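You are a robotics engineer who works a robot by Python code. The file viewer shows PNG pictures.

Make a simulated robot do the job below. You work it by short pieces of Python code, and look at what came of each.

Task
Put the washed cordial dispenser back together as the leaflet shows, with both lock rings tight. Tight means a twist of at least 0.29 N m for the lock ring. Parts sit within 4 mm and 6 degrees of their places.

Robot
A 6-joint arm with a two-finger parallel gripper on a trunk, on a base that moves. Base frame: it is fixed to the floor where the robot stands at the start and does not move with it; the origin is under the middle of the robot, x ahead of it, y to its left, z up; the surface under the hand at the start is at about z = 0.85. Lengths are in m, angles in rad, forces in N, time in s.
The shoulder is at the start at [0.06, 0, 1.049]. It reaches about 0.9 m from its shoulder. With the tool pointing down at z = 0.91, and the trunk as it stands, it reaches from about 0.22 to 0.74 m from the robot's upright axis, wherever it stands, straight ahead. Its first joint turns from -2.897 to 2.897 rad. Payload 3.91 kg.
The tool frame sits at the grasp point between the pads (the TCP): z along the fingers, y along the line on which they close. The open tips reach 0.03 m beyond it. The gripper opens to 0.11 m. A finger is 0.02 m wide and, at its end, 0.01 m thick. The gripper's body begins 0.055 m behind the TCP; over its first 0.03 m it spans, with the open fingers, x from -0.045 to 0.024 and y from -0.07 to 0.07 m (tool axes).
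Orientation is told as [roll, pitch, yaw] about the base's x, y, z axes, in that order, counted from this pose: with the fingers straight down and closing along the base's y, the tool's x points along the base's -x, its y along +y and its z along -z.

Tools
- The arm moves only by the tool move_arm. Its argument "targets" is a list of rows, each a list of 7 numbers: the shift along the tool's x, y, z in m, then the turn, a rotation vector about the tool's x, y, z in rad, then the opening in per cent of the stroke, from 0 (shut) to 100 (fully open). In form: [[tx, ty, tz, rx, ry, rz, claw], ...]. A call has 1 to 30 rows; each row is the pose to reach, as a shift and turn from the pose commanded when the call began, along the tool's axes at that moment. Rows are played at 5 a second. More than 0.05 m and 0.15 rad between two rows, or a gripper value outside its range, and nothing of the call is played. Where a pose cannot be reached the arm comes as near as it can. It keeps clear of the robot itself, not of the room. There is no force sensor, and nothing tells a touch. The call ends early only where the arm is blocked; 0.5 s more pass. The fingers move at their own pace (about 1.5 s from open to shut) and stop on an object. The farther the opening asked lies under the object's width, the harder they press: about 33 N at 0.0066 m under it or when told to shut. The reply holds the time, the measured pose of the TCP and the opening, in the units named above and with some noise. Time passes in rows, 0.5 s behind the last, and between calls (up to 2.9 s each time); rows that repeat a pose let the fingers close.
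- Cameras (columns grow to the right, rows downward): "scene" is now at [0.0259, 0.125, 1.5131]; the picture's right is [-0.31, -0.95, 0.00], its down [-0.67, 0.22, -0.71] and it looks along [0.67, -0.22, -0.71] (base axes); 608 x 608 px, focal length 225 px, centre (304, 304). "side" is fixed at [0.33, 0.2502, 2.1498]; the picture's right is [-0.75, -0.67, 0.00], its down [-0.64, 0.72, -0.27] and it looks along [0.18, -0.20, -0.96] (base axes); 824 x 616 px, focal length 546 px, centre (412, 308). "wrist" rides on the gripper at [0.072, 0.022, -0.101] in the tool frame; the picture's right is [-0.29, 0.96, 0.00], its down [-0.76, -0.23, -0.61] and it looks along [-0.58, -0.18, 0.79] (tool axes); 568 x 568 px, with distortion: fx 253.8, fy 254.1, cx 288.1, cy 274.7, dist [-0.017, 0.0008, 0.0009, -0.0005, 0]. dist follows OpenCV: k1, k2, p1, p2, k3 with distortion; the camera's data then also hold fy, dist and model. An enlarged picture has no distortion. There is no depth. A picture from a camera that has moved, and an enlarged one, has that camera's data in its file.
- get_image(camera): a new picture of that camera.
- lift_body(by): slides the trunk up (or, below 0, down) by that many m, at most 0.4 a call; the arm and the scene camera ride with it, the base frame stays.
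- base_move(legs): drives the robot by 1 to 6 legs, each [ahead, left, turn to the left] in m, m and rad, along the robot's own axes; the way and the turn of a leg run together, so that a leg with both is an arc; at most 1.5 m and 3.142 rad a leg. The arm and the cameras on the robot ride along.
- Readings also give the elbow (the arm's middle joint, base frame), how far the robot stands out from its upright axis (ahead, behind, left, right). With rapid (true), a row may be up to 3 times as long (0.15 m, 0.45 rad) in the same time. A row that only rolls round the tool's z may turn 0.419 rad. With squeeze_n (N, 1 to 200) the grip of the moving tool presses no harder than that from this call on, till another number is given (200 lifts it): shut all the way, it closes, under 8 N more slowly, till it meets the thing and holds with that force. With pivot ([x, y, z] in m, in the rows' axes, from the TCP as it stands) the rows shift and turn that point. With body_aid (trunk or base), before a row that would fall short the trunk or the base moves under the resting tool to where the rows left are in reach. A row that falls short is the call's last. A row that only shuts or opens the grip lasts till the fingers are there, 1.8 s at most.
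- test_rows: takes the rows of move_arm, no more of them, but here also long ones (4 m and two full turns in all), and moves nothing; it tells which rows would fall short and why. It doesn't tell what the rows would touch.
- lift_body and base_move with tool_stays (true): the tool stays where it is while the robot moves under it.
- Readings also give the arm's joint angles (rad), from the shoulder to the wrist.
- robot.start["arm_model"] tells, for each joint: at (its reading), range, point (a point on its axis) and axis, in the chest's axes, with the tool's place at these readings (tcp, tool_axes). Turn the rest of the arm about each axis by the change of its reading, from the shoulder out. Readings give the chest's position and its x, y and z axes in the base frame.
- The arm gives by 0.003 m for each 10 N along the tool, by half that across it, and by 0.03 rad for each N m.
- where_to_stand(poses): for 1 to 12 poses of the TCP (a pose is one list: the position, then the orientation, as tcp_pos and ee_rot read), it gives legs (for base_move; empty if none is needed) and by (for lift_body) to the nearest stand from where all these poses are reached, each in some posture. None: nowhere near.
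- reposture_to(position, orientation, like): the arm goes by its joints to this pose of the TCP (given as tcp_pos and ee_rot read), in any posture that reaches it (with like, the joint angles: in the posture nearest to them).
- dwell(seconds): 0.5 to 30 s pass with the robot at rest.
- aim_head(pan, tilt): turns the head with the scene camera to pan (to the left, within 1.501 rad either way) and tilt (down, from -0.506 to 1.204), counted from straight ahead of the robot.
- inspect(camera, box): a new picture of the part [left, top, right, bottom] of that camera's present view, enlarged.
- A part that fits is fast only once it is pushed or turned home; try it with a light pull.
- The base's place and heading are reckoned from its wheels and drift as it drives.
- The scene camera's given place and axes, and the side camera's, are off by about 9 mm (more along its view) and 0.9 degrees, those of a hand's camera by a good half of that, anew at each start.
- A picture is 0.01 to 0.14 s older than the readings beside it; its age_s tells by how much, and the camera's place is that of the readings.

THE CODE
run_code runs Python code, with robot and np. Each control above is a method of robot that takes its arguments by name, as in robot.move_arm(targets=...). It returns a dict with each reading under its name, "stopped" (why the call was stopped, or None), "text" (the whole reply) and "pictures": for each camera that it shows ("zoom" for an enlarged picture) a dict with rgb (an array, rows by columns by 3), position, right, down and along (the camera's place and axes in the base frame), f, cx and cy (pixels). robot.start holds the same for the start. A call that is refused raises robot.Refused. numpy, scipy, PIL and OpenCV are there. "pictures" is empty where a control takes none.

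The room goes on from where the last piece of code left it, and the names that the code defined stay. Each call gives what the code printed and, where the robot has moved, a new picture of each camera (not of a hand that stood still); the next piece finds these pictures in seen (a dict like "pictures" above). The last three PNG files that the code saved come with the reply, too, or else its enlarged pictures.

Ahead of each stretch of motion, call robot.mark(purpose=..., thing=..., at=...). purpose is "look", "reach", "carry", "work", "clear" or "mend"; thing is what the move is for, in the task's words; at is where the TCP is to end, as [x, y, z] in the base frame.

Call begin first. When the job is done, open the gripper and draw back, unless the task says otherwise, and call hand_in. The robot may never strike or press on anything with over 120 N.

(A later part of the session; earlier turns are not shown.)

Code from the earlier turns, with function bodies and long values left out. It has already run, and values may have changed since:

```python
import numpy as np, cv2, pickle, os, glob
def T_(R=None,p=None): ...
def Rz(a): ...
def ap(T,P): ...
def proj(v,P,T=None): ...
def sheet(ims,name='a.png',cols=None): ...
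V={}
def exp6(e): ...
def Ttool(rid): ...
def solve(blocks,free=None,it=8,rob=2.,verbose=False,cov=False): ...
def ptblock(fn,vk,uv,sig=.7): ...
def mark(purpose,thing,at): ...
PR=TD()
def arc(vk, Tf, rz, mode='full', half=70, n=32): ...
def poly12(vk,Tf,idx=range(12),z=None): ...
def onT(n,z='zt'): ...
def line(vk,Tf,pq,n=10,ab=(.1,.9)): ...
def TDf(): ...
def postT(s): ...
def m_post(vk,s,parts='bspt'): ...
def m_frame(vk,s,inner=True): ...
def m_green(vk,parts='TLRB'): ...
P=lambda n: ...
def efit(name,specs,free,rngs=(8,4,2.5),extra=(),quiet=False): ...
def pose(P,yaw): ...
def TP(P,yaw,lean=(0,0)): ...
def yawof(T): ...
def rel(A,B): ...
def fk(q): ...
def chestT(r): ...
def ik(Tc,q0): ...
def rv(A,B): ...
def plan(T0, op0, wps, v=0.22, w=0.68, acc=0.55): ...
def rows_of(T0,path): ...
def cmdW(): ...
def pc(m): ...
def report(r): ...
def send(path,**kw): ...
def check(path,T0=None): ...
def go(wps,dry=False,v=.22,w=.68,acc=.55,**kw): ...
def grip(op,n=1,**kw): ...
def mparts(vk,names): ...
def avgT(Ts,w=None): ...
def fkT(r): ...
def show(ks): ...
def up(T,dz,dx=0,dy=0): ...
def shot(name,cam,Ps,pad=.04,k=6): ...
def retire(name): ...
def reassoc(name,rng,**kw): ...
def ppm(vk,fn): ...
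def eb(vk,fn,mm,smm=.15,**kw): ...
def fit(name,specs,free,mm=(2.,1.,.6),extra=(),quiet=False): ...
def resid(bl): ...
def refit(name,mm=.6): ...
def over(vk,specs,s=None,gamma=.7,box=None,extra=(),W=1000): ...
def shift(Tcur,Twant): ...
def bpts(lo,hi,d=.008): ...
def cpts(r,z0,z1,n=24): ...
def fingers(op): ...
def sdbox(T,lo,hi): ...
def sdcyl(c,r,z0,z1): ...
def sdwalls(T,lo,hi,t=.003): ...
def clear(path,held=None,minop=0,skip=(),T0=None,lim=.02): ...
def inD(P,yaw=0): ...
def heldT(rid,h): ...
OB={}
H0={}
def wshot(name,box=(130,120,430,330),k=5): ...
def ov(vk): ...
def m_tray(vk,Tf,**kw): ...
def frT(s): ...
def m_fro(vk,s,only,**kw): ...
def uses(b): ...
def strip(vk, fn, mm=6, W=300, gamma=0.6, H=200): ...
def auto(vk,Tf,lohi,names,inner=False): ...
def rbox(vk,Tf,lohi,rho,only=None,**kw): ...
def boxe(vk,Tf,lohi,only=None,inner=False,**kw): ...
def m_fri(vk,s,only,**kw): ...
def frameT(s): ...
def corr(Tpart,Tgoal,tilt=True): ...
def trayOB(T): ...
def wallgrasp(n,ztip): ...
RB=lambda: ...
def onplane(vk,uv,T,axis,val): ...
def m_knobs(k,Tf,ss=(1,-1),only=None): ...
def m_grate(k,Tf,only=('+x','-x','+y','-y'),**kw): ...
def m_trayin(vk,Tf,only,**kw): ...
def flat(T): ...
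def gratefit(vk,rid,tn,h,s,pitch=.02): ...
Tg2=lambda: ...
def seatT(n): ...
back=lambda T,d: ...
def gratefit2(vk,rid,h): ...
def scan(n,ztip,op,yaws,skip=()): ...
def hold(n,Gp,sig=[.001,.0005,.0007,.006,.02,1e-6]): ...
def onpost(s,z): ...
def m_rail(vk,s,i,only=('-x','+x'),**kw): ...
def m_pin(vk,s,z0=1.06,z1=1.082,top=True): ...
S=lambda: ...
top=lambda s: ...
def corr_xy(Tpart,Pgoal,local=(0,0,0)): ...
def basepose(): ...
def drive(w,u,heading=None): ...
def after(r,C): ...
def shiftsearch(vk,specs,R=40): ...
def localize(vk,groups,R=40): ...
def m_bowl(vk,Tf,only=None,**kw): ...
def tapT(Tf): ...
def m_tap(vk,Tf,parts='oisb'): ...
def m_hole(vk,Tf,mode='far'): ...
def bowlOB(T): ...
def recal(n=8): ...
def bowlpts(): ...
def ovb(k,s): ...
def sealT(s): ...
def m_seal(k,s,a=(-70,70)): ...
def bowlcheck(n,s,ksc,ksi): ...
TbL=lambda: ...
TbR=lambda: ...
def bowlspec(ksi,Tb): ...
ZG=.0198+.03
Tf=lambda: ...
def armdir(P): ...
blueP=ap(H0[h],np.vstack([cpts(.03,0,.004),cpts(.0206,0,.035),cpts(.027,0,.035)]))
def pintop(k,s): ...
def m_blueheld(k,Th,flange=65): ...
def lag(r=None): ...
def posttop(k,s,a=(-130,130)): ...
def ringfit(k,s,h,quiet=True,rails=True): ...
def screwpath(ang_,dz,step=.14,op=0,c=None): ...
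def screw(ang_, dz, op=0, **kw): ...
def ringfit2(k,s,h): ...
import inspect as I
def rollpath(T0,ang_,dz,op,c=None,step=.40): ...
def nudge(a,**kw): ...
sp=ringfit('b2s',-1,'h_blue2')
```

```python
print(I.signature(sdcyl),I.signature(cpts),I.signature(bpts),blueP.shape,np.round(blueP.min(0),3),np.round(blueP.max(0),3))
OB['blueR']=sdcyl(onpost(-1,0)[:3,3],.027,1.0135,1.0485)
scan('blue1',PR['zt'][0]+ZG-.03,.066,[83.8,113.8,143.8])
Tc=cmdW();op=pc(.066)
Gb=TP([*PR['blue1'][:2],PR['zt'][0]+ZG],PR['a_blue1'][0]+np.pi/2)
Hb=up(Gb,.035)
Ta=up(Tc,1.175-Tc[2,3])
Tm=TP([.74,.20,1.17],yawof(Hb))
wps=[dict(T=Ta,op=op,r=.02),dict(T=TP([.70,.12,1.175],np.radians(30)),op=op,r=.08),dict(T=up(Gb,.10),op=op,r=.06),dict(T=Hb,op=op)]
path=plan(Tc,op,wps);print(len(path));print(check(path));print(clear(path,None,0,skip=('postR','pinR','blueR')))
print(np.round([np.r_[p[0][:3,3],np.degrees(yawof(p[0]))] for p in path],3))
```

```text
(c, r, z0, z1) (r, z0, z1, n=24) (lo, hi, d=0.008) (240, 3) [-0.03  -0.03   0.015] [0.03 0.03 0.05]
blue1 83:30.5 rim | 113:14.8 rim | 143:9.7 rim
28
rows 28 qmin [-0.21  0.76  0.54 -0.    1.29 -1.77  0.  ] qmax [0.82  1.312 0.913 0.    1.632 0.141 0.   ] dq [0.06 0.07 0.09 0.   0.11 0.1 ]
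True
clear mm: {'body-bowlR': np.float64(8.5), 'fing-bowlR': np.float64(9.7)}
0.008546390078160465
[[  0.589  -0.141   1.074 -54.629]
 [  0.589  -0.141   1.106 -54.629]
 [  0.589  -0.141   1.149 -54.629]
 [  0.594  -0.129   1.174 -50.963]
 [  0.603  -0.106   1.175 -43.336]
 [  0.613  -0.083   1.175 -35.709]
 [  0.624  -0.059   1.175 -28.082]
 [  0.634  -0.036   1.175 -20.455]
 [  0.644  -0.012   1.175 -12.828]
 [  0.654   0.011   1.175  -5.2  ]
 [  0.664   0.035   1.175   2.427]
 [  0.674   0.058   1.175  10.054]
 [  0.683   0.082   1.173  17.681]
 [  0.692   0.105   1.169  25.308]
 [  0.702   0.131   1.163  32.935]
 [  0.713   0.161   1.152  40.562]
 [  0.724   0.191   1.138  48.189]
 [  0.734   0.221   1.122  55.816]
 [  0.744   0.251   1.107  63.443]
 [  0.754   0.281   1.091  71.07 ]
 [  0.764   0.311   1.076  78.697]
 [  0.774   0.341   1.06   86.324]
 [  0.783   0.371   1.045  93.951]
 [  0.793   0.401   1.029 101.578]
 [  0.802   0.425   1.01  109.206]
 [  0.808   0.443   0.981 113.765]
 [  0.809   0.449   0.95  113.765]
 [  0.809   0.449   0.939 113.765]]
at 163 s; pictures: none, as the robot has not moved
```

```python
mark('clear','blue lock ring (right bowl)',Ta[:3,3])
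grip(op,squeeze_n=200)
mark('reach','second blue lock ring',Gb[:3,3])
go(wps)
k='b1a';wshot(k,(150,80,420,320),4)
rid=V[k]['rid']
sp=mparts(k,['blue1'])
print('before',PR['blue1'],np.degrees(PR['a_blue1']))
print('shift',shiftsearch(k,sp,30))
sheet([over(k,sp+mparts(k,['yel1']),W=1000,box='auto')],'a.png',1)
```

```text
t=163.4 stop: None tcp [ 0.5881 -0.1408  1.0657] yaw -54.5 op 0.0657 | read-cmd mm [-0.4  0.1  1.9] mrad [ 1.7 -2.5  2.8] q [0.82, 1.0, 0.0, 0.78, 0.0, 1.37, 0.14] chest z 1.144
rows 28 qmin [-0.21  0.76  0.54 -0.    1.29 -1.77  0.  ] qmax [0.82  1.312 0.913 0.    1.632 0.141 0.   ] dq [0.06 0.07 0.09 0.   0.11 0.1 ]
t=170.1 stop: None tcp [0.8101 0.4475 0.9379] yaw 113.8 op 0.0657 | read-cmd mm [ 0.8 -1.1 -1.4] mrad [-6.4 -2.7  0.7] q [-0.21, 1.3, 0.0, 0.56, -0.01, 1.28, -1.76] chest z 1.144
before [0.8093 0.4486 0.    ] [23.765]
shift [ 0. -2.]
at 170 s; pictures: scene, wrist, side, a.png
```

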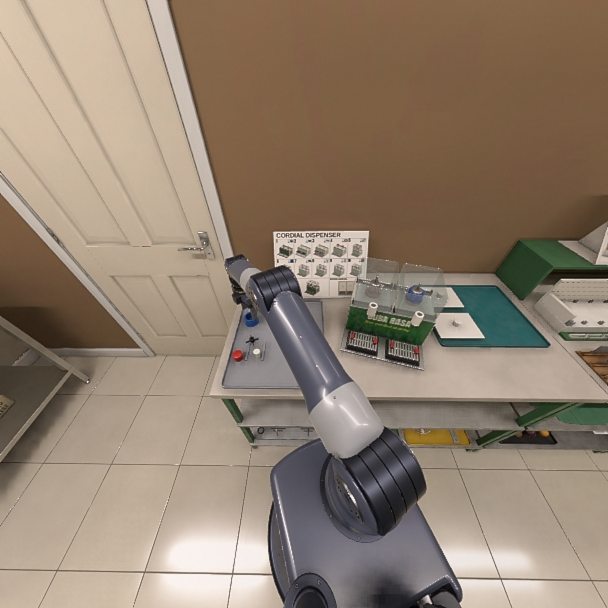

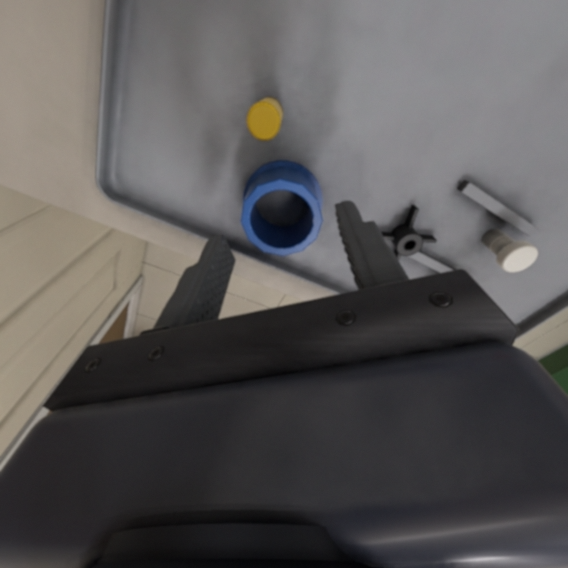

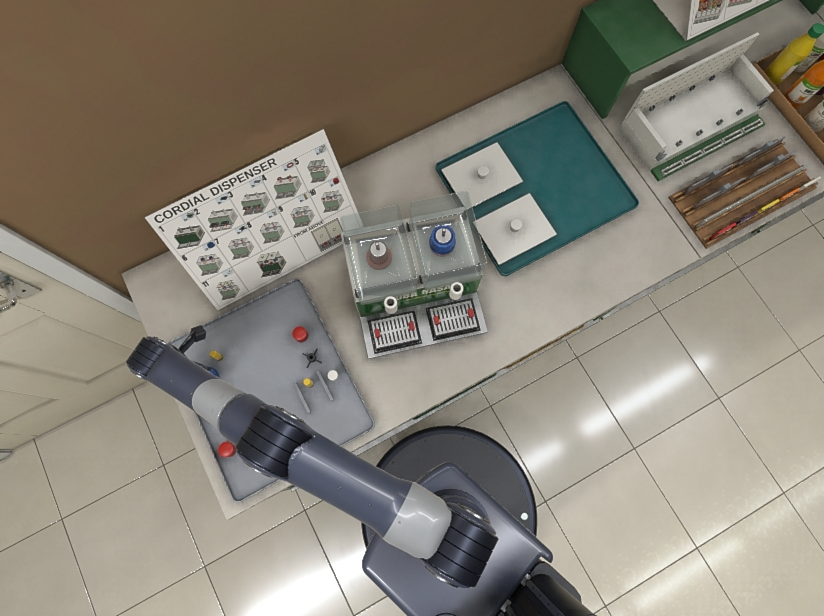

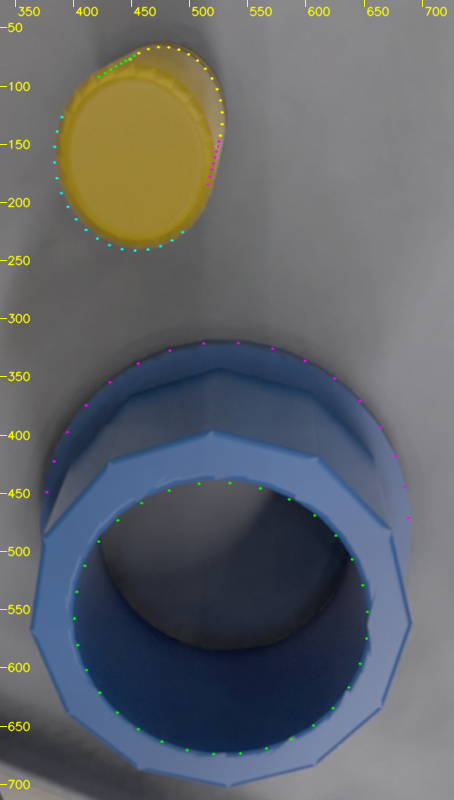

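```python
fit(None,sp,['t%d'%rid],mm=(1.,.5))
Ta_=lambda:onT('blue1')()@T_(Rz(PR['a_blue1'][0]))
fit(None,poly12(k,Ta_),['a_blue1'],mm=(.8,.5));print(np.degrees(PR['a_blue1']))
print('tool-cmd',np.round((Ttool(rid)[:3,3]-cmdW()[:3,3])*1e3,1))
wshot('i1a',(360,180,560,300),5)
shot('sc_b2','scene',np.array([ap(TbR(),[x,y,z]) for x in(-.14,.07) for y in(-.07,.2) for z in(0,.11)]),.01)
shot('sd_b2','side',np.array([ap(TbR(),[x,y,z]) for x in(-.14,.07) for y in(-.07,.2) for z in(0,.11)]),.01)
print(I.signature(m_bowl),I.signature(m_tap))
sheet([over('i1a',mparts('i1a',['imp1','wh1']),W=1000),over('sc_b2',m_tap('sc_b2',TbR)+m_tap('sc_b2',TbL),W=800),over('sd_b2',m_tap('sd_b2',TbR)+m_tap('sd_b2',TbL),W=800)],'a.png',2)
```

```text
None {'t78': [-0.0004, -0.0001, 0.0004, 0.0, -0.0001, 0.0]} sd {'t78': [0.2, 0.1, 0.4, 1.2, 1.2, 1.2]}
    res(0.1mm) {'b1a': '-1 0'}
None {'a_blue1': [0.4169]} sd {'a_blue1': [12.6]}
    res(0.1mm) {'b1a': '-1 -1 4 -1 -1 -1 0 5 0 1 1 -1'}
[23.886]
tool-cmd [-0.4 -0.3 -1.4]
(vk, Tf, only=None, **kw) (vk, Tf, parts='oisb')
at 170 s; pictures: a.png
```

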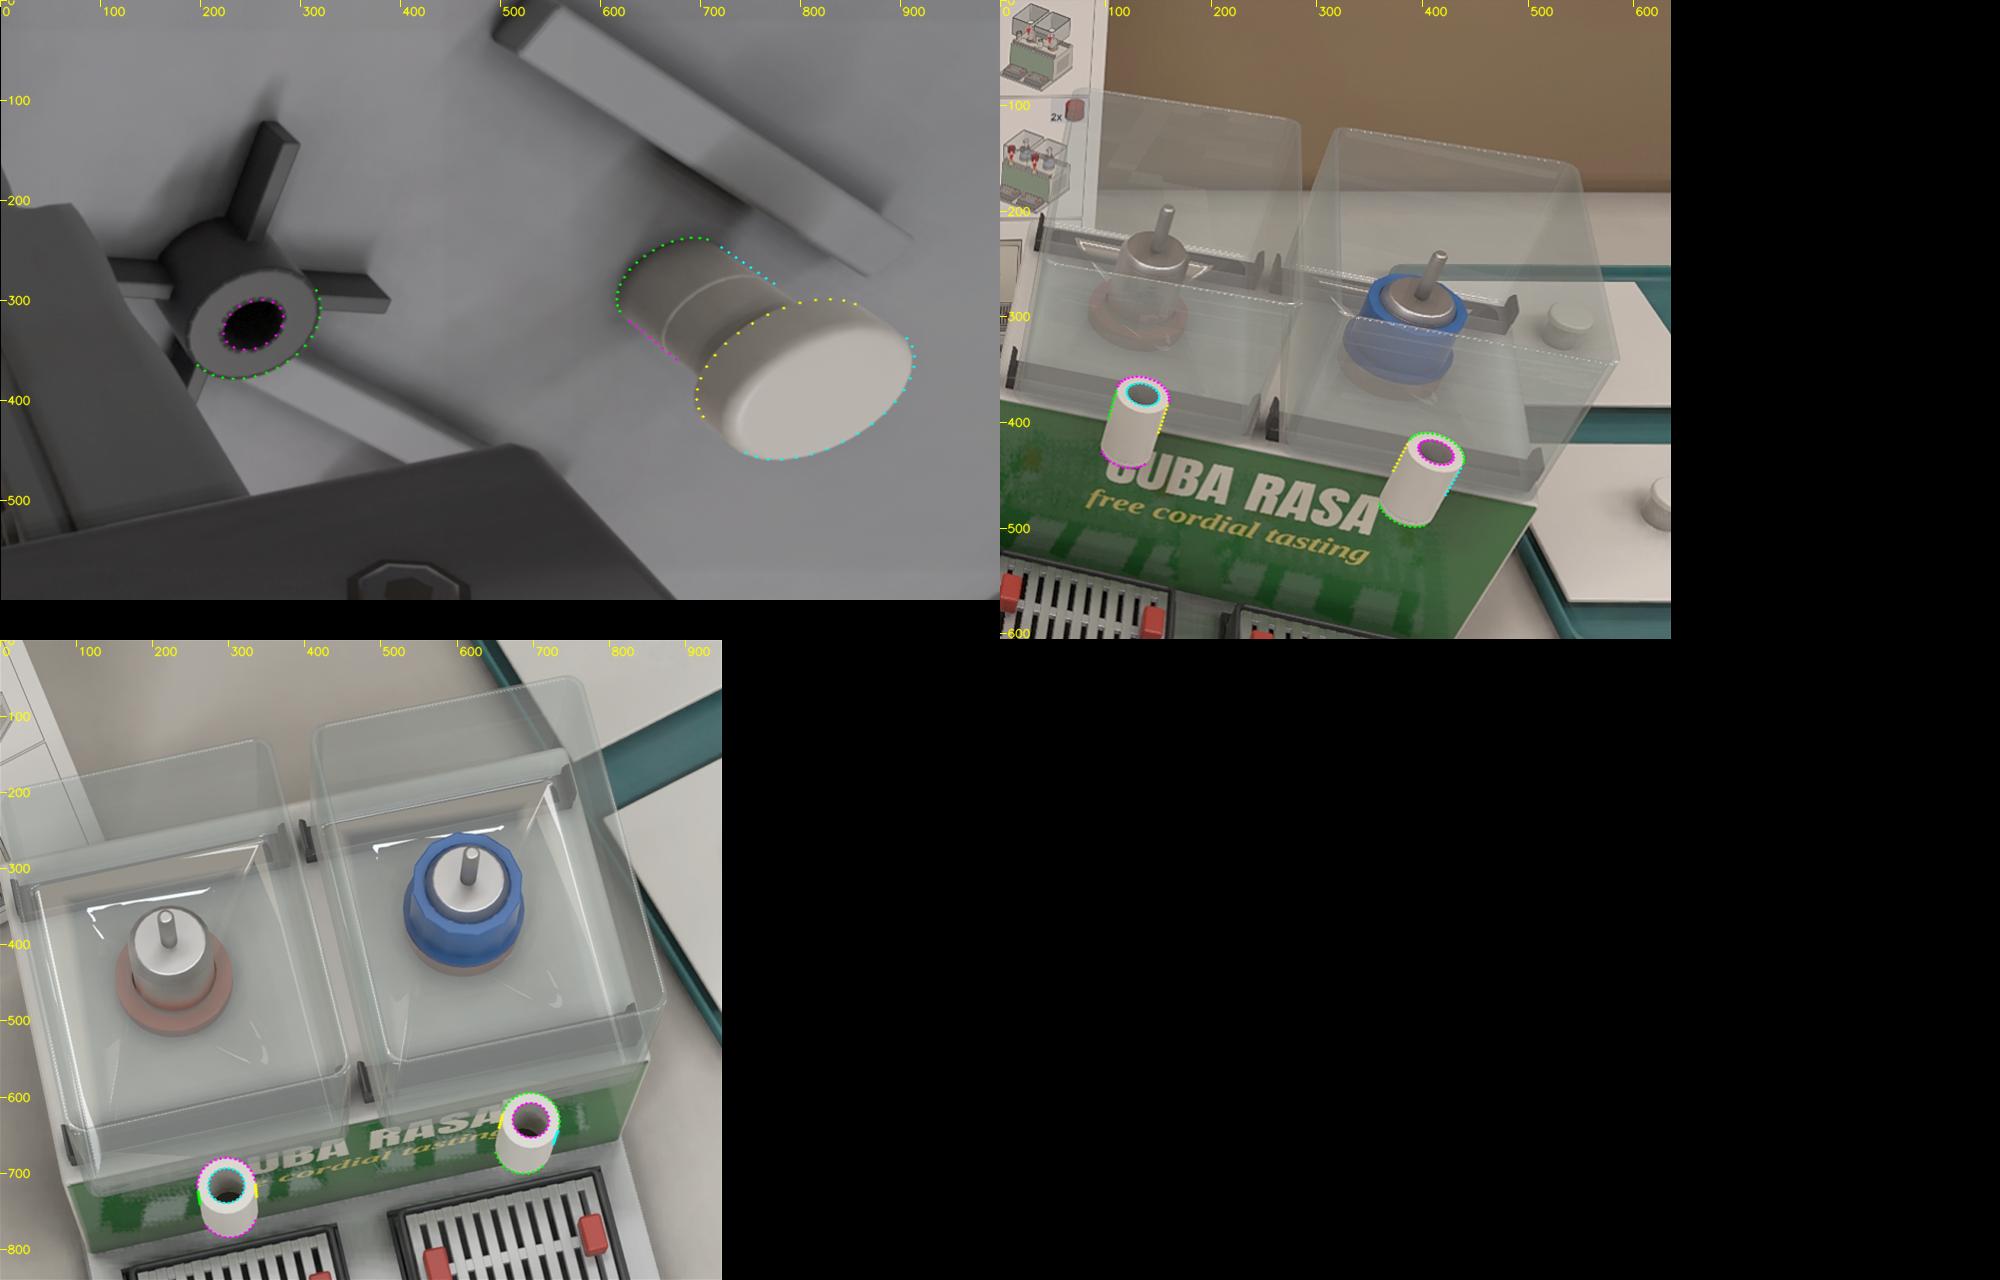

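```python
Tt=Ttool(rid);Gb=TP([*PR['blue1'][:2],PR['zt'][0]+ZG],PR['a_blue1'][0]+np.pi/2)
G=up(Gb,.0008,.0003,.0002)
mark('reach','second blue lock ring',Gb[:3,3])
go([dict(T=G,op=op,v=.12)])
grip(0,squeeze_n=20)
k='b1g';wshot(k,(200,150,370,310),5);rid=V[k]['rid']
h=hold('blue1',Ttool(rid));print(np.round(H0[h],4))
Th=heldT(rid,h);sp=m_blueheld(k,Th)[:2]
fit(None,sp,[h],mm=(1.5,.6))
sheet([over(k,sp,W=800,box='auto')],'a.png',1)
```

```text
rows 3 qmin [-0.21  1.32  0.54  0.    1.24 -1.77  0.  ] qmax [-0.213  1.362  0.548  0.     1.274 -1.766  0.   ] dq [0.   0.03 0.01 0.   0.03 0.  ]
t=171.0 stop: None tcp [0.81   0.4486 0.904 ] yaw 113.8 op 0.0657 | read-cmd mm [ 0.4 -0.2 -1.1] mrad [-7.2 -0.9 -1.4] q [-0.21, 1.36, 0.0, 0.55, -0.01, 1.23, -1.76] chest z 1.144
t=172.1 stop: None tcp [0.81   0.4485 0.9045] yaw 113.8 op 0.0515 | read-cmd mm [ 0.4 -0.3 -0.6] mrad [-4.2 -2.9 -1.4] q [-0.21, 1.36, 0.0, 0.55, -0.0, 1.23, -1.77] chest z 1.144
[[-1.      0.      0.     -0.0009]
 [ 0.      1.      0.      0.0003]
 [ 0.      0.     -1.      0.0503]
 [ 0.      0.      0.      1.    ]]
None {'h_blue1': [-0.0001, -0.0003, 0.0003, -0.001, -0.0067, -0.0]} sd {'h_blue1': [0.2, 0.2, 0.4, 4.8, 6.1, 0.0]}
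    res(0.1mm) {'b1g': '-1 0'}
at 172 s; pictures: scene, wrist, side, a.png
```

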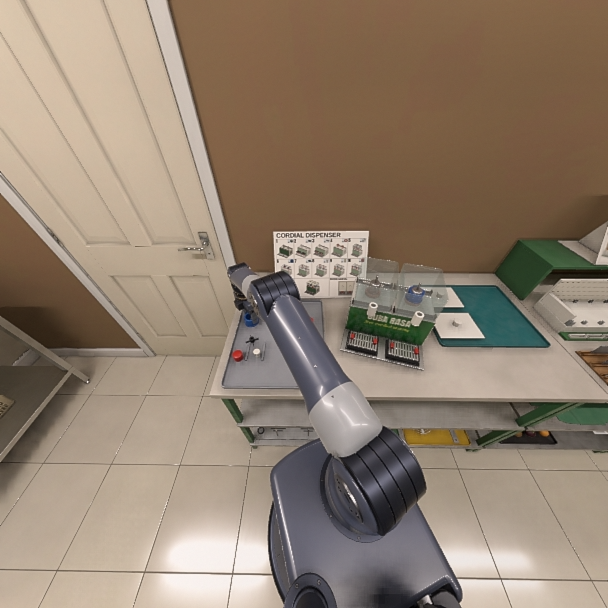

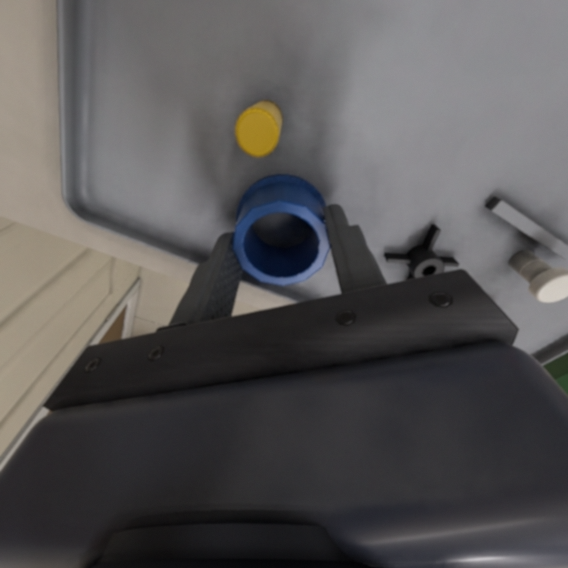

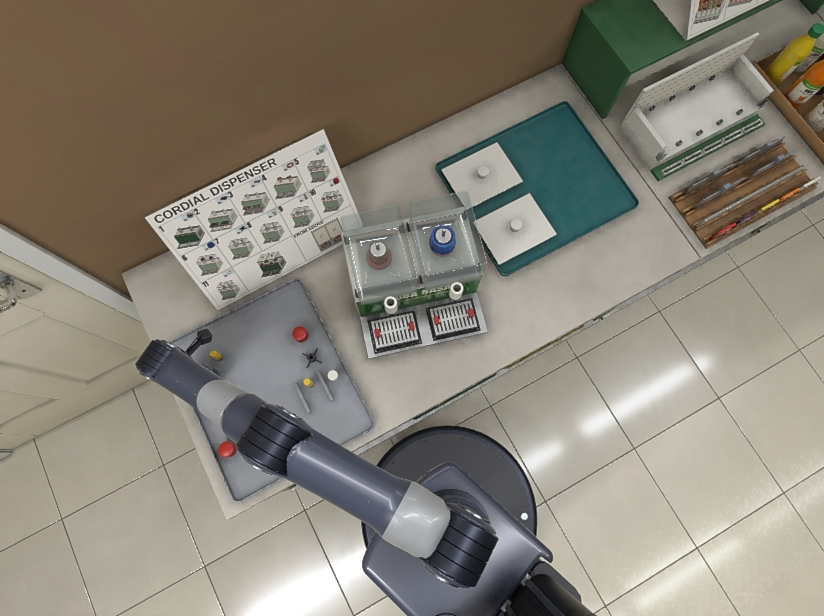

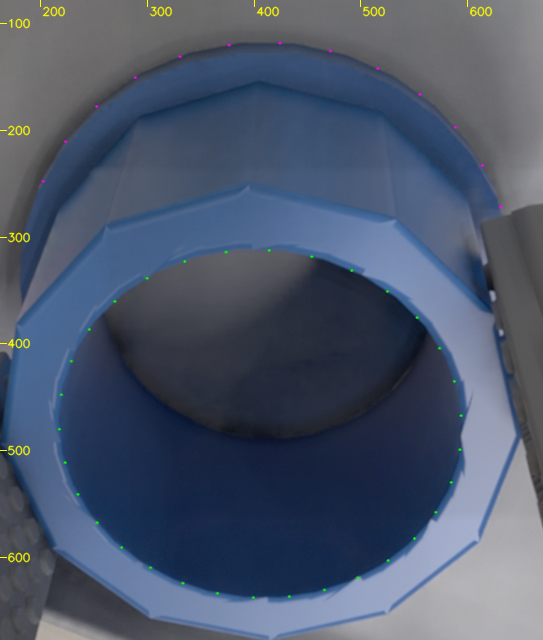

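```python
def Hh(h): return H0[h]@exp6(PR[h])
def toolfor(h,P,yaw):
    # upright tool whose held part's origin is at P
    T=TP([0,0,0],yaw);return T_(p=np.array(P)-ap(T,Hh(h)[:3,3]))@T
P=onpost(1,1.063)[:3,3];yL=armdir(P)+2.86
Hv=toolfor(h,P,yL);Tc=cmdW()
wps=[dict(T=up(Tc,.075),op=0,r=.04),dict(T=TP([.715,.13,1.185],yL),op=0,r=.08,turn=False),dict(T=up(Hv,1.185-Hv[2,3]),op=0,r=.02),dict(T=Hv,op=0,v=.15)]
for w_ in wps: w_.pop('turn',None)
path=plan(Tc,0,wps);print(len(path));print(check(path));print(clear(path,blueP,.051))
print(np.round([np.r_[p[0][:3,3],np.degrees(yawof(p[0]))] for p in path],3))
```

```text
18
rows 18 qmin [-0.21  0.8   0.54  0.    1.25 -2.86  0.  ] qmax [ 0.582  1.344  0.87   0.001  1.623 -1.768  0.   ] dq [0.07 0.09 0.1  0.   0.07 0.1 ]
True
clear mm: {'held-table': np.float64(4.5), 'held-postL': np.float64(7.7), 'held-pinL': np.float64(15.6), 'held-yel1': np.float64(17.1), 'held-rim': np.float64(18.4), 'held-bowlL': np.float64(18.9), 'fing-bowlL': np.float64(19.6)}
0.004517202344818005
[[  0.81    0.449   0.916 113.886]
 [  0.81    0.448   0.949 113.886]
 [  0.805   0.432   0.988 114.659]
 [  0.794   0.398   1.013 116.624]
 [  0.784   0.362   1.036 118.54 ]
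 [  0.773   0.326   1.059 120.455]
 [  0.763   0.291   1.082 122.371]
 [  0.752   0.255   1.105 124.286]
 [  0.742   0.219   1.128 126.202]
 [  0.731   0.183   1.15  128.12 ]
 [  0.72    0.145   1.169 130.083]
 [  0.708   0.105   1.18  130.993]
 [  0.696   0.063   1.185 130.993]
 [  0.684   0.021   1.185 130.993]
 [  0.674  -0.016   1.181 130.993]
 [  0.672  -0.021   1.152 130.993]
 [  0.672  -0.021   1.124 130.993]
 [  0.672  -0.021   1.113 130.993]]
at 172 s; pictures: none, as the robot has not moved
```

```python
mark('carry','blue lock ring (left bowl)',toolfor(h,onpost(1,1.021)[:3,3],yL)[:3,3])
go(wps)
k='b1h';wshot(k,(200,130,370,310),5);rid=V[k]['rid'];Th=heldT(rid,h)
sf=m_pin(k,1,1.065,1.078,False)+pintop(k,1)
print(shiftsearch(k,sf,25))
sheet([over(k,sf+posttop(k,1)+m_blueheld(k,Th)[:2]+m_seal(k,lambda:onpost(1,1.0006)) if False else sf+posttop(k,1)+m_blueheld(k,Th)[:2],W=900)],'a.png',1)
```

```text
rows 18 qmin [-0.21  0.8   0.54  0.    1.25 -2.86  0.  ] qmax [ 0.582  1.344  0.87   0.001  1.623 -1.768  0.   ] dq [0.07 0.09 0.1  0.   0.07 0.1 ]
t=176.9 stop: None tcp [ 0.6737 -0.022   1.1125] yaw 130.9 op 0.0516 | read-cmd mm [ 1.2 -0.7 -0.5] mrad [-2.8  0.2 -2. ] q [0.58, 0.92, 0.0, 0.77, -0.0, 1.45, -2.86] chest z 1.143
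[-11.  -8.]
at 177 s; pictures: scene, wrist, side, a.png
```

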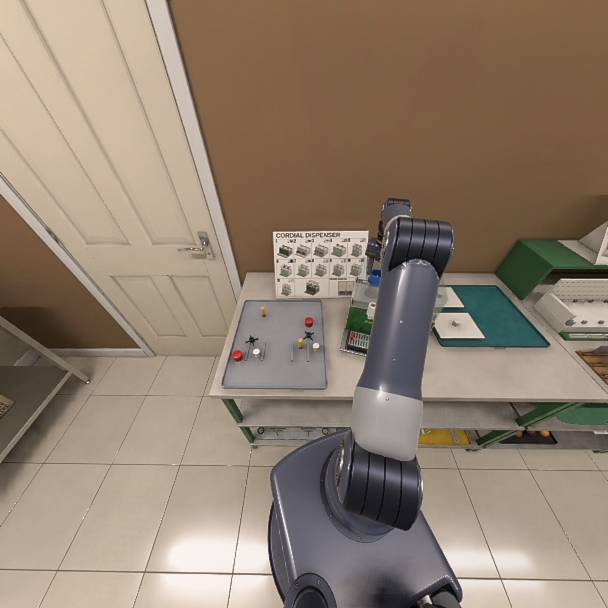

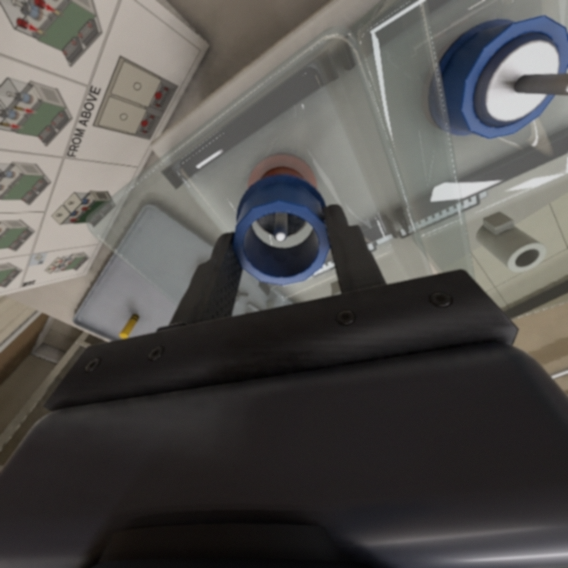

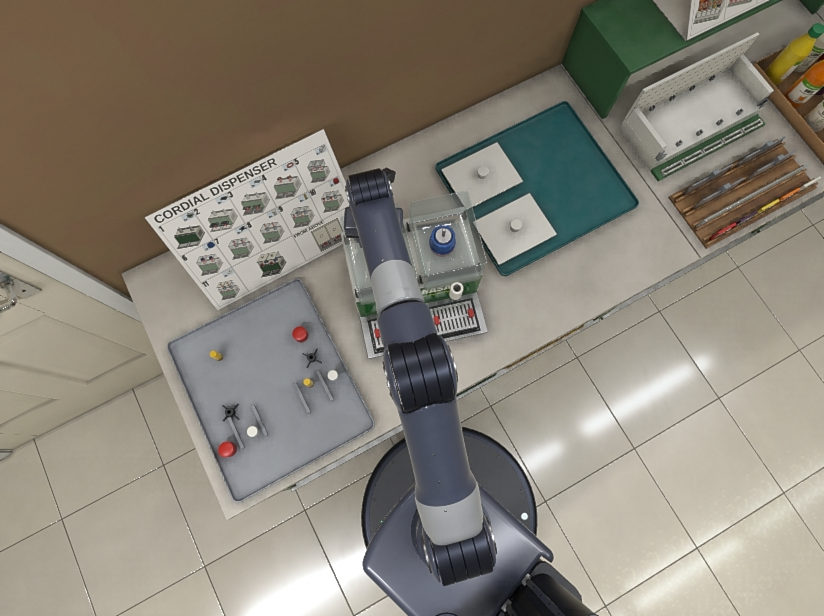

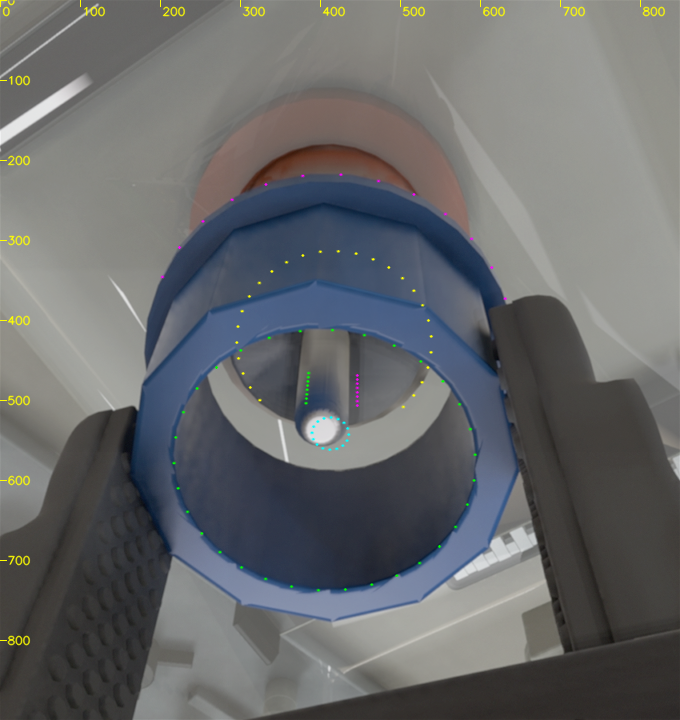

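```python
wshot('b1h2',(420,0,568,150),5)
c=onpost(1,1.08)[:3,3];d=shiftsearch(k,sf,25);solve([ptblock(lambda:c,k,proj(V[k],c)+d,1.5)],['t%d'%rid])
s2=m_pin('b1h2',-1,1.06,1.075,False)+posttop('b1h2',-1,(0,360))
sl=sf+[arc(k,postT(1),lambda:(PR['s_ptop'][0],PR['s_ptop'][1]),'far',50)]
fit(None,sf+s2,['t%d'%rid],mm=(1.,.6,.5))
fit(None,m_blueheld(k,Th)[:2],[h],mm=(1.,.6))
e=rel(onpost(1,0),Th());print(np.round(e*1000,1));print('tool-cmd',np.round((Ttool(rid)[:3,3]-cmdW()[:3,3])*1e3,1))
sheet([over(k,sl+m_blueheld(k,Th)[:2],W=800),over('b1h2',s2,W=700)],'a.png',2)
```

```text
None {'t81': [-0.0014, 0.001, -0.0005, -0.0007, -0.0001, 0.0012]} sd {'t81': [0.1, 0.1, 0.2, 1.1, 1.2, 0.9]}
    res(0.1mm) {'b1h': '-1 1 1', 'b1h2': '1 0 2'}
None {'h_blue1': [-0.0002, -0.0003, 0.0006, -0.0015, -0.0092, -0.0]} sd {'h_blue1': [0.2, 0.2, 0.5, 4.7, 6.5, 0.0]}
    res(0.1mm) {'b1h': '-4 0'}
[  -0.7   -0.8 1063.5   10.7    0.7 2895.5]
tool-cmd [-1.   0.1  0.2]
at 177 s; pictures: a.png
```

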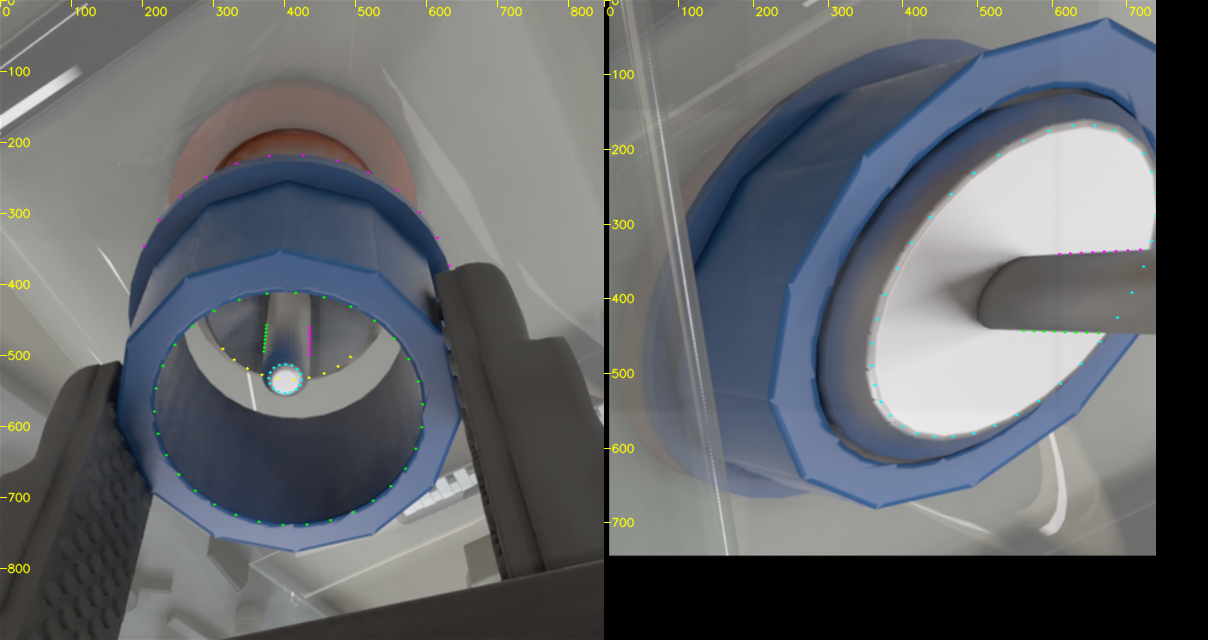

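```python
T1=corr_xy(Th(),onpost(1,1.057)[:3,3]);T2=up(T1,-.037)
go([dict(T=T1,op=0,r=.003,v=.08),dict(T=T2,op=0,v=.06)])
wshot('b1i',(200,150,370,310),5)
sp=ringfit('b1i',1,h)
sheet([over('b1i',sp,W=900,box='auto')],'a.png',1)
```

```text
move mm [ 1.   0.2 -6.5]
rows 5 qmin [ 0.58  0.92  0.78  0.    1.35 -2.86  0.  ] qmax [ 0.579  0.956  0.836  0.     1.434 -2.858  0.   ] dq [0.   0.01 0.02 0.   0.02 0.  ]
t=178.2 stop: None tcp [ 0.6726 -0.0211  1.0697] yaw 130.9 op 0.0516 | read-cmd mm [-0.8  0.   0.2] mrad [-3.1 -2.6 -2. ] q [0.58, 0.96, 0.0, 0.83, -0.0, 1.35, -2.86] chest z 1.143
ring z 1.0224 xy [ 0.7 -0.5] slip mm [-0.3  0.1  1. ] flat angle in hand -1.7 deg tool-cmd [-0.9 -0.4  1.6] yaw lag mrad -1.8
at 178 s; pictures: scene, wrist, side, a.png
```

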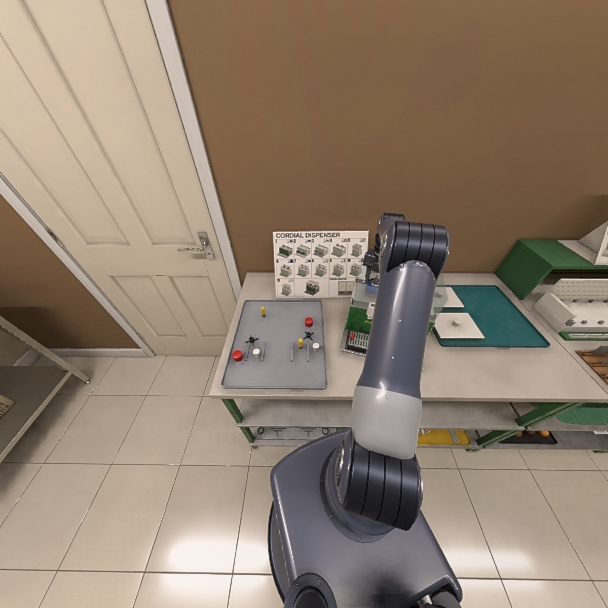

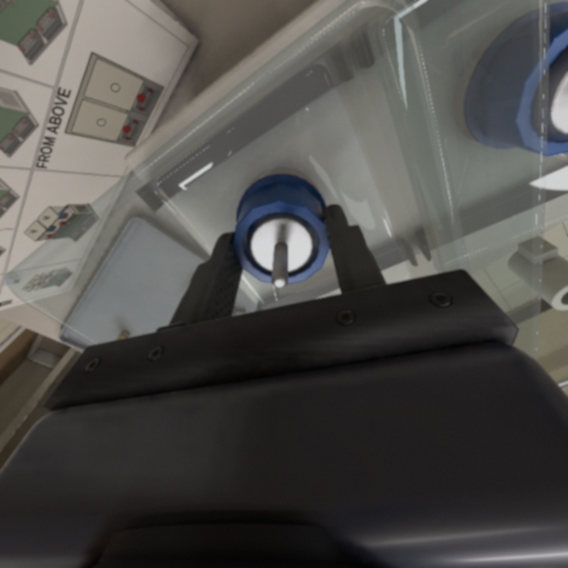

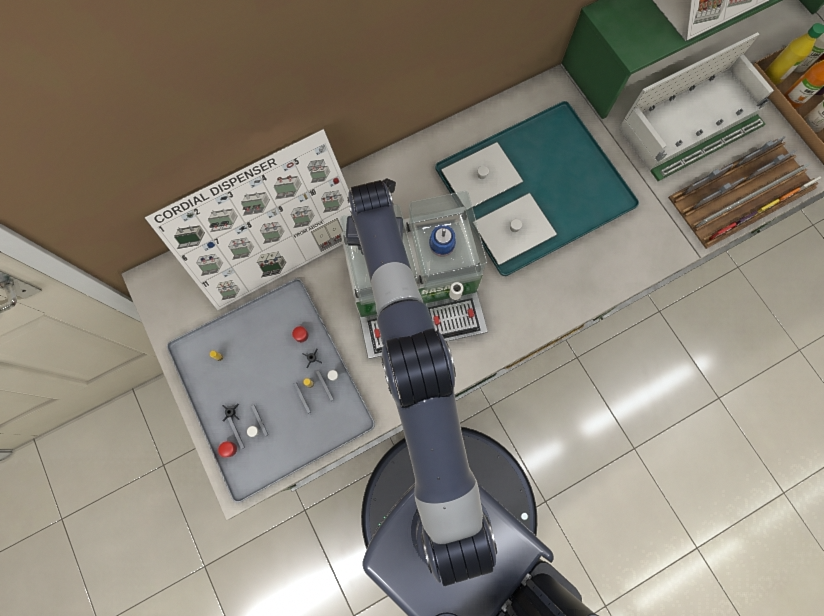

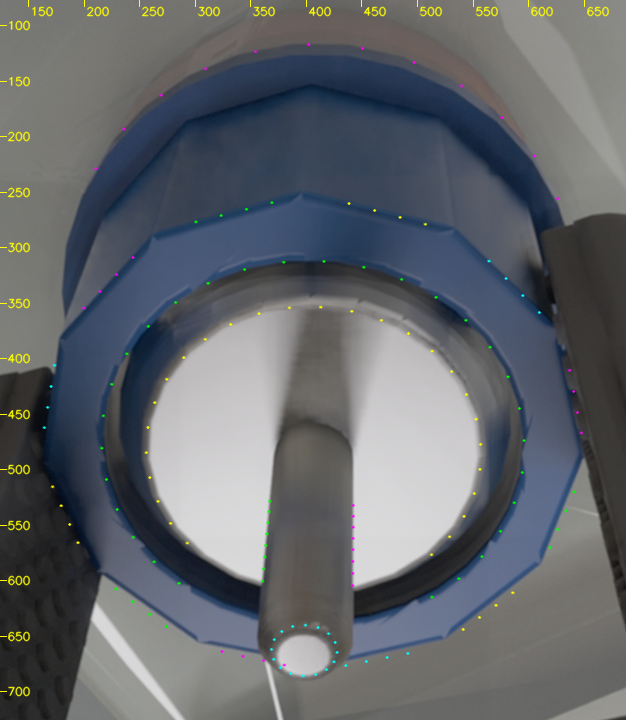

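```python
print(np.round(Hh(h)[:3,3]*1e3,1),np.round(Hh('hh')[:3,3]*1e3,1))
cl=np.r_[(Hh(h)[:2,3]+Hh('hh')[:2,3])/2,0]
T0=cmdW();c=ap(T0,cl);path=rollpath(T0,np.radians(328),.0040,0,c)
print(check(path))
mark('work','blue lock ring (left bowl)',path[-1][0][:3,3])
send(path)
wshot('b1j',(200,150,370,310),5)
sp=ringfit('b1j',1,h)
sheet([over('b1j',sp,W=900,box='auto')],'a.png',1)
```

```text
[-0.7  0.1 49.6] [-0.4  0.1 48.6]
rows 16 qmin [ 0.58  0.95  0.84 -0.    1.34 -2.67  0.  ] qmax [ 0.58   0.96   0.844 -0.     1.349  2.868  0.   ] dq [0.   0.   0.   0.   0.   0.38]
True
t=181.8 stop: None tcp [ 0.6737 -0.0224  1.0683] yaw 163.3 op 0.0516 | read-cmd mm [ 0.  -1.6  2.8] mrad [-2.5 -1.3  5.5] q [0.58, 0.96, 0.0, 0.84, -0.0, 1.34, 2.86] chest z 1.143
ring z 1.0187 xy [ 0.1 -0. ] slip mm [-0.1 -0.  -0.1] flat angle in hand -0.3 deg tool-cmd [-1. -0.  3.] yaw lag mrad 5.1
at 182 s; pictures: scene, wrist, side, a.png
```

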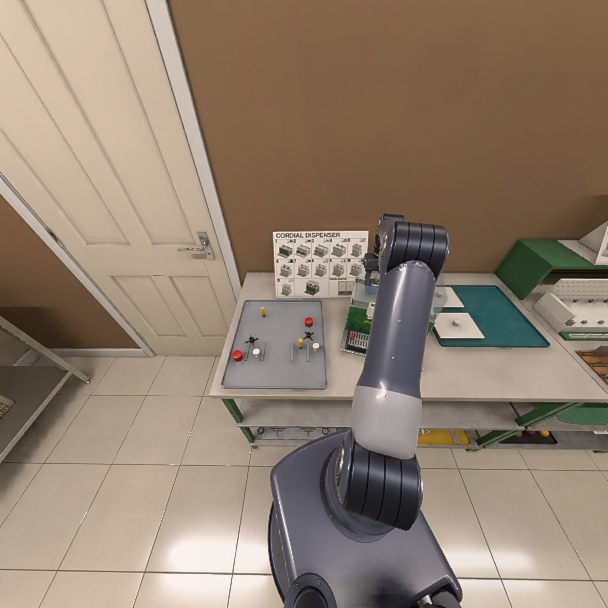

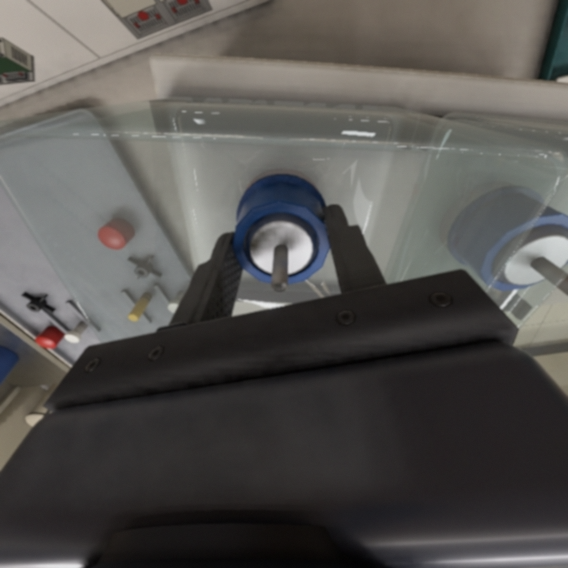

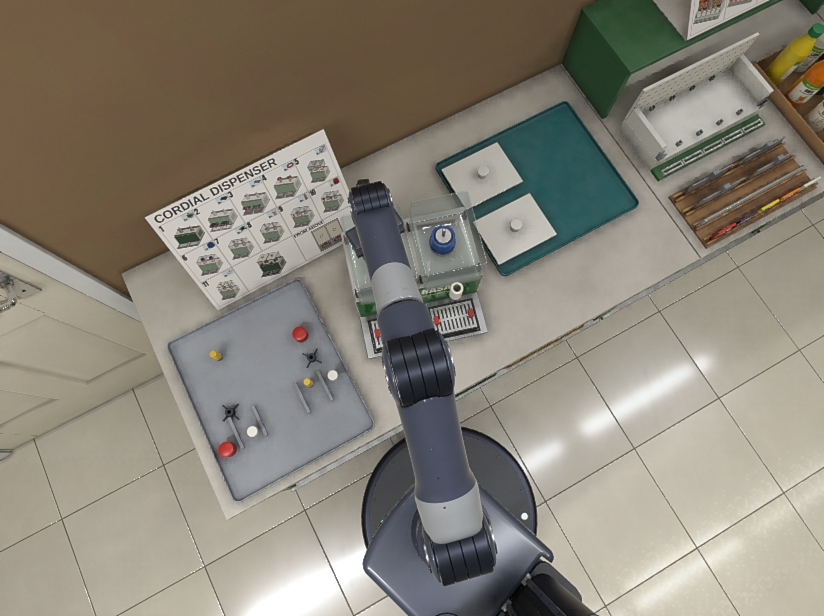

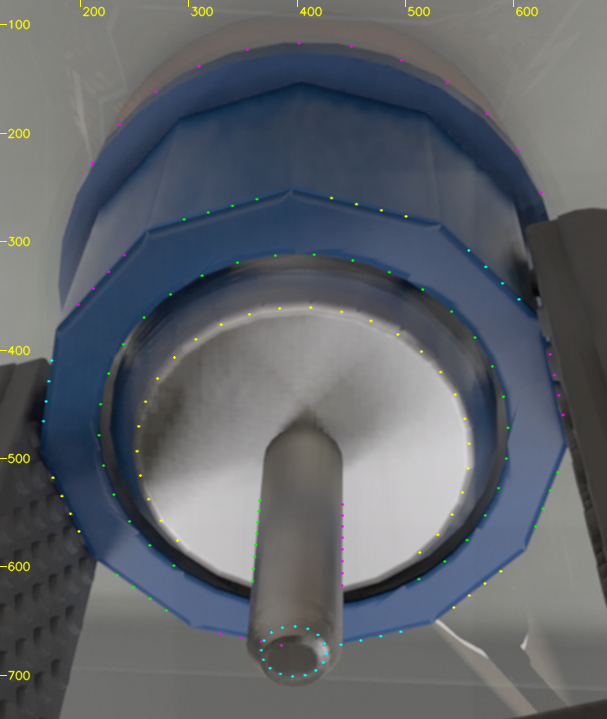

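```python
def restroke(back,fwd,rise,dz,**kw):
    T0=cmdW();c=ap(T0,cl);op=pc(.066)
    p=[(T0,op)]+rollpath(T0,-np.radians(back),-rise,op,c);Te=p[-1][0]
    p+=[(Te,op),(Te,0)]+rollpath(Te,np.radians(fwd),dz,0,c)
    print(len(p),check(p));print(clear(p,None,.051,skip=('postL','pinL')))
    mark('work','blue lock ring (left bowl)',p[-1][0][:3,3])
    return send(p,**kw)
restroke(240,240,.003,.003)
wshot('b1k',(200,150,370,310),5)
sp=ringfit('b1k',1,h)
sheet([over('b1k',sp,W=900,box='auto')],'a.png',1)
```

```text
rows 27 qmin [ 0.58  0.95  0.84 -0.    1.34 -1.32  0.  ] qmax [ 0.579  0.96   0.844 -0.     1.345  2.868  0.   ] dq [0.   0.   0.   0.   0.   0.38]
27 True
clear mm: {'body-bowlL': np.float64(6.9), 'fing-bowlL': np.float64(8.2), 'fing-rails': np.float64(16.3)}
0.006933758977259695
t=188.6 stop: None tcp [ 0.6716 -0.021   1.0673] yaw 163.1 op 0.0516 | read-cmd mm [-2.  -0.1  1.8] mrad [1.9 2.6 2.5] q [0.58, 0.96, 0.0, 0.84, 0.0, 1.35, 2.86] chest z 1.143
ring z 1.0157 xy [-0.6 -0.2] slip mm [-0.6 -0.1 -1.6] flat angle in hand -0.2 deg tool-cmd [-2.   0.1  1.5] yaw lag mrad 1.1
at 189 s; pictures: scene, wrist, side, a.png
```

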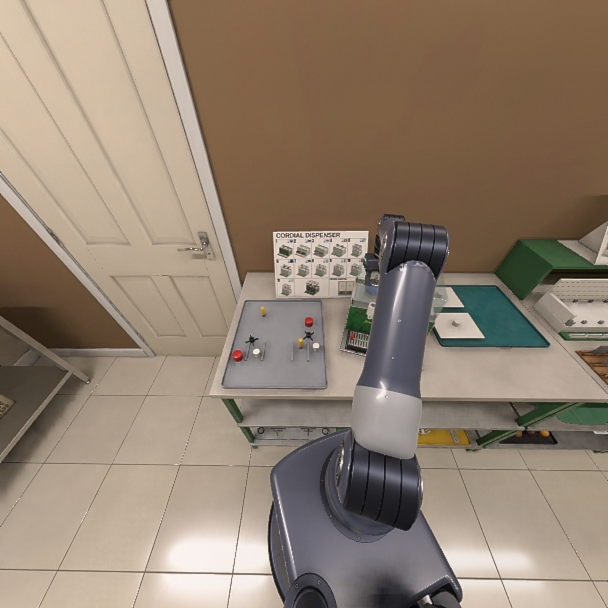

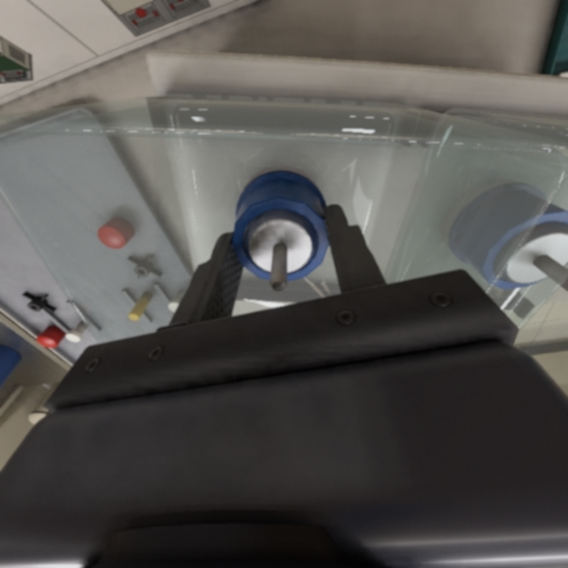

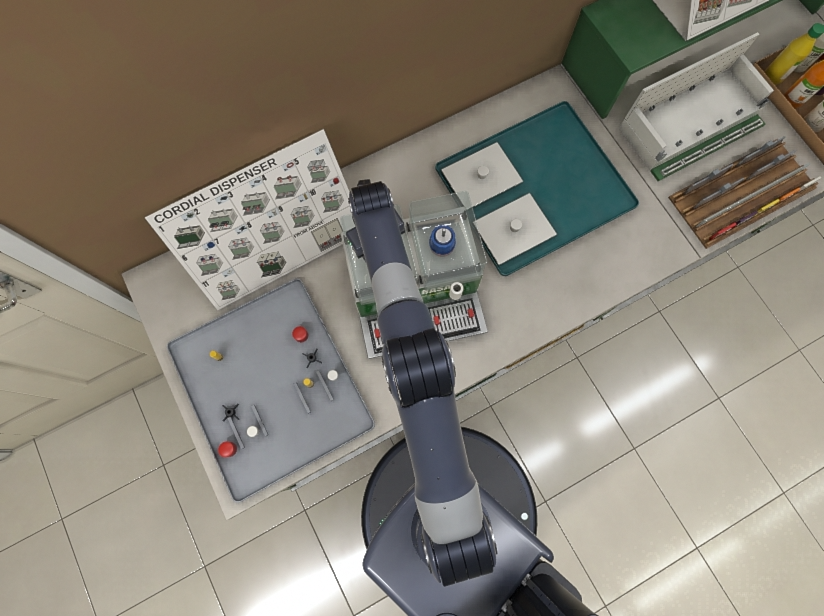

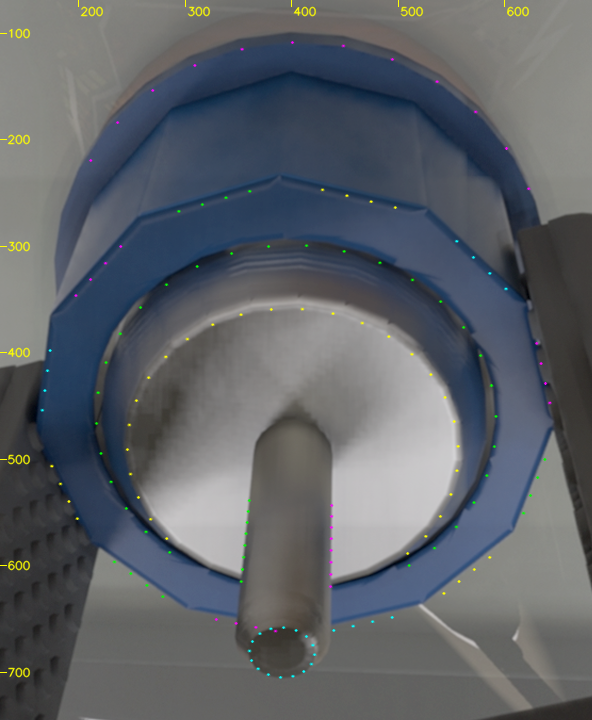

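```python
restroke(240,168,.0005,.002,squeeze_n=28)
wshot('b1l',(200,150,370,310),5)
sp=ringfit('b1l',1,h)
sheet([over('b1l',sp,W=900,box='auto')],'a.png',1)
```

```text
rows 24 qmin [ 0.58  0.96  0.84 -0.    1.34 -1.32  0.  ] qmax [ 0.58   0.961  0.846 -0.     1.341  2.868  0.   ] dq [0.   0.   0.   0.   0.   0.38]
24 True
clear mm: {'body-bowlL': np.float64(6.0), 'fing-bowlL': np.float64(8.1), 'fing-rails': np.float64(15.7)}
0.006025266879831333
t=194.9 stop: None tcp [ 0.6732 -0.0211  1.0652] yaw -124.1 op 0.0513 | read-cmd mm [-0.  -0.8  1.2] mrad [-0.5  2.8 16.1] q [0.58, 0.96, 0.0, 0.84, -0.0, 1.34, 1.59] chest z 1.143
ring z 1.0143 xy [-0.1 -0.5] slip mm [-0.4 -0.1 -1.4] flat angle in hand -0.7 deg tool-cmd [-1.2 -0.5  1.4] yaw lag mrad 17.2
at 195 s; pictures: scene, wrist, side, a.png
```

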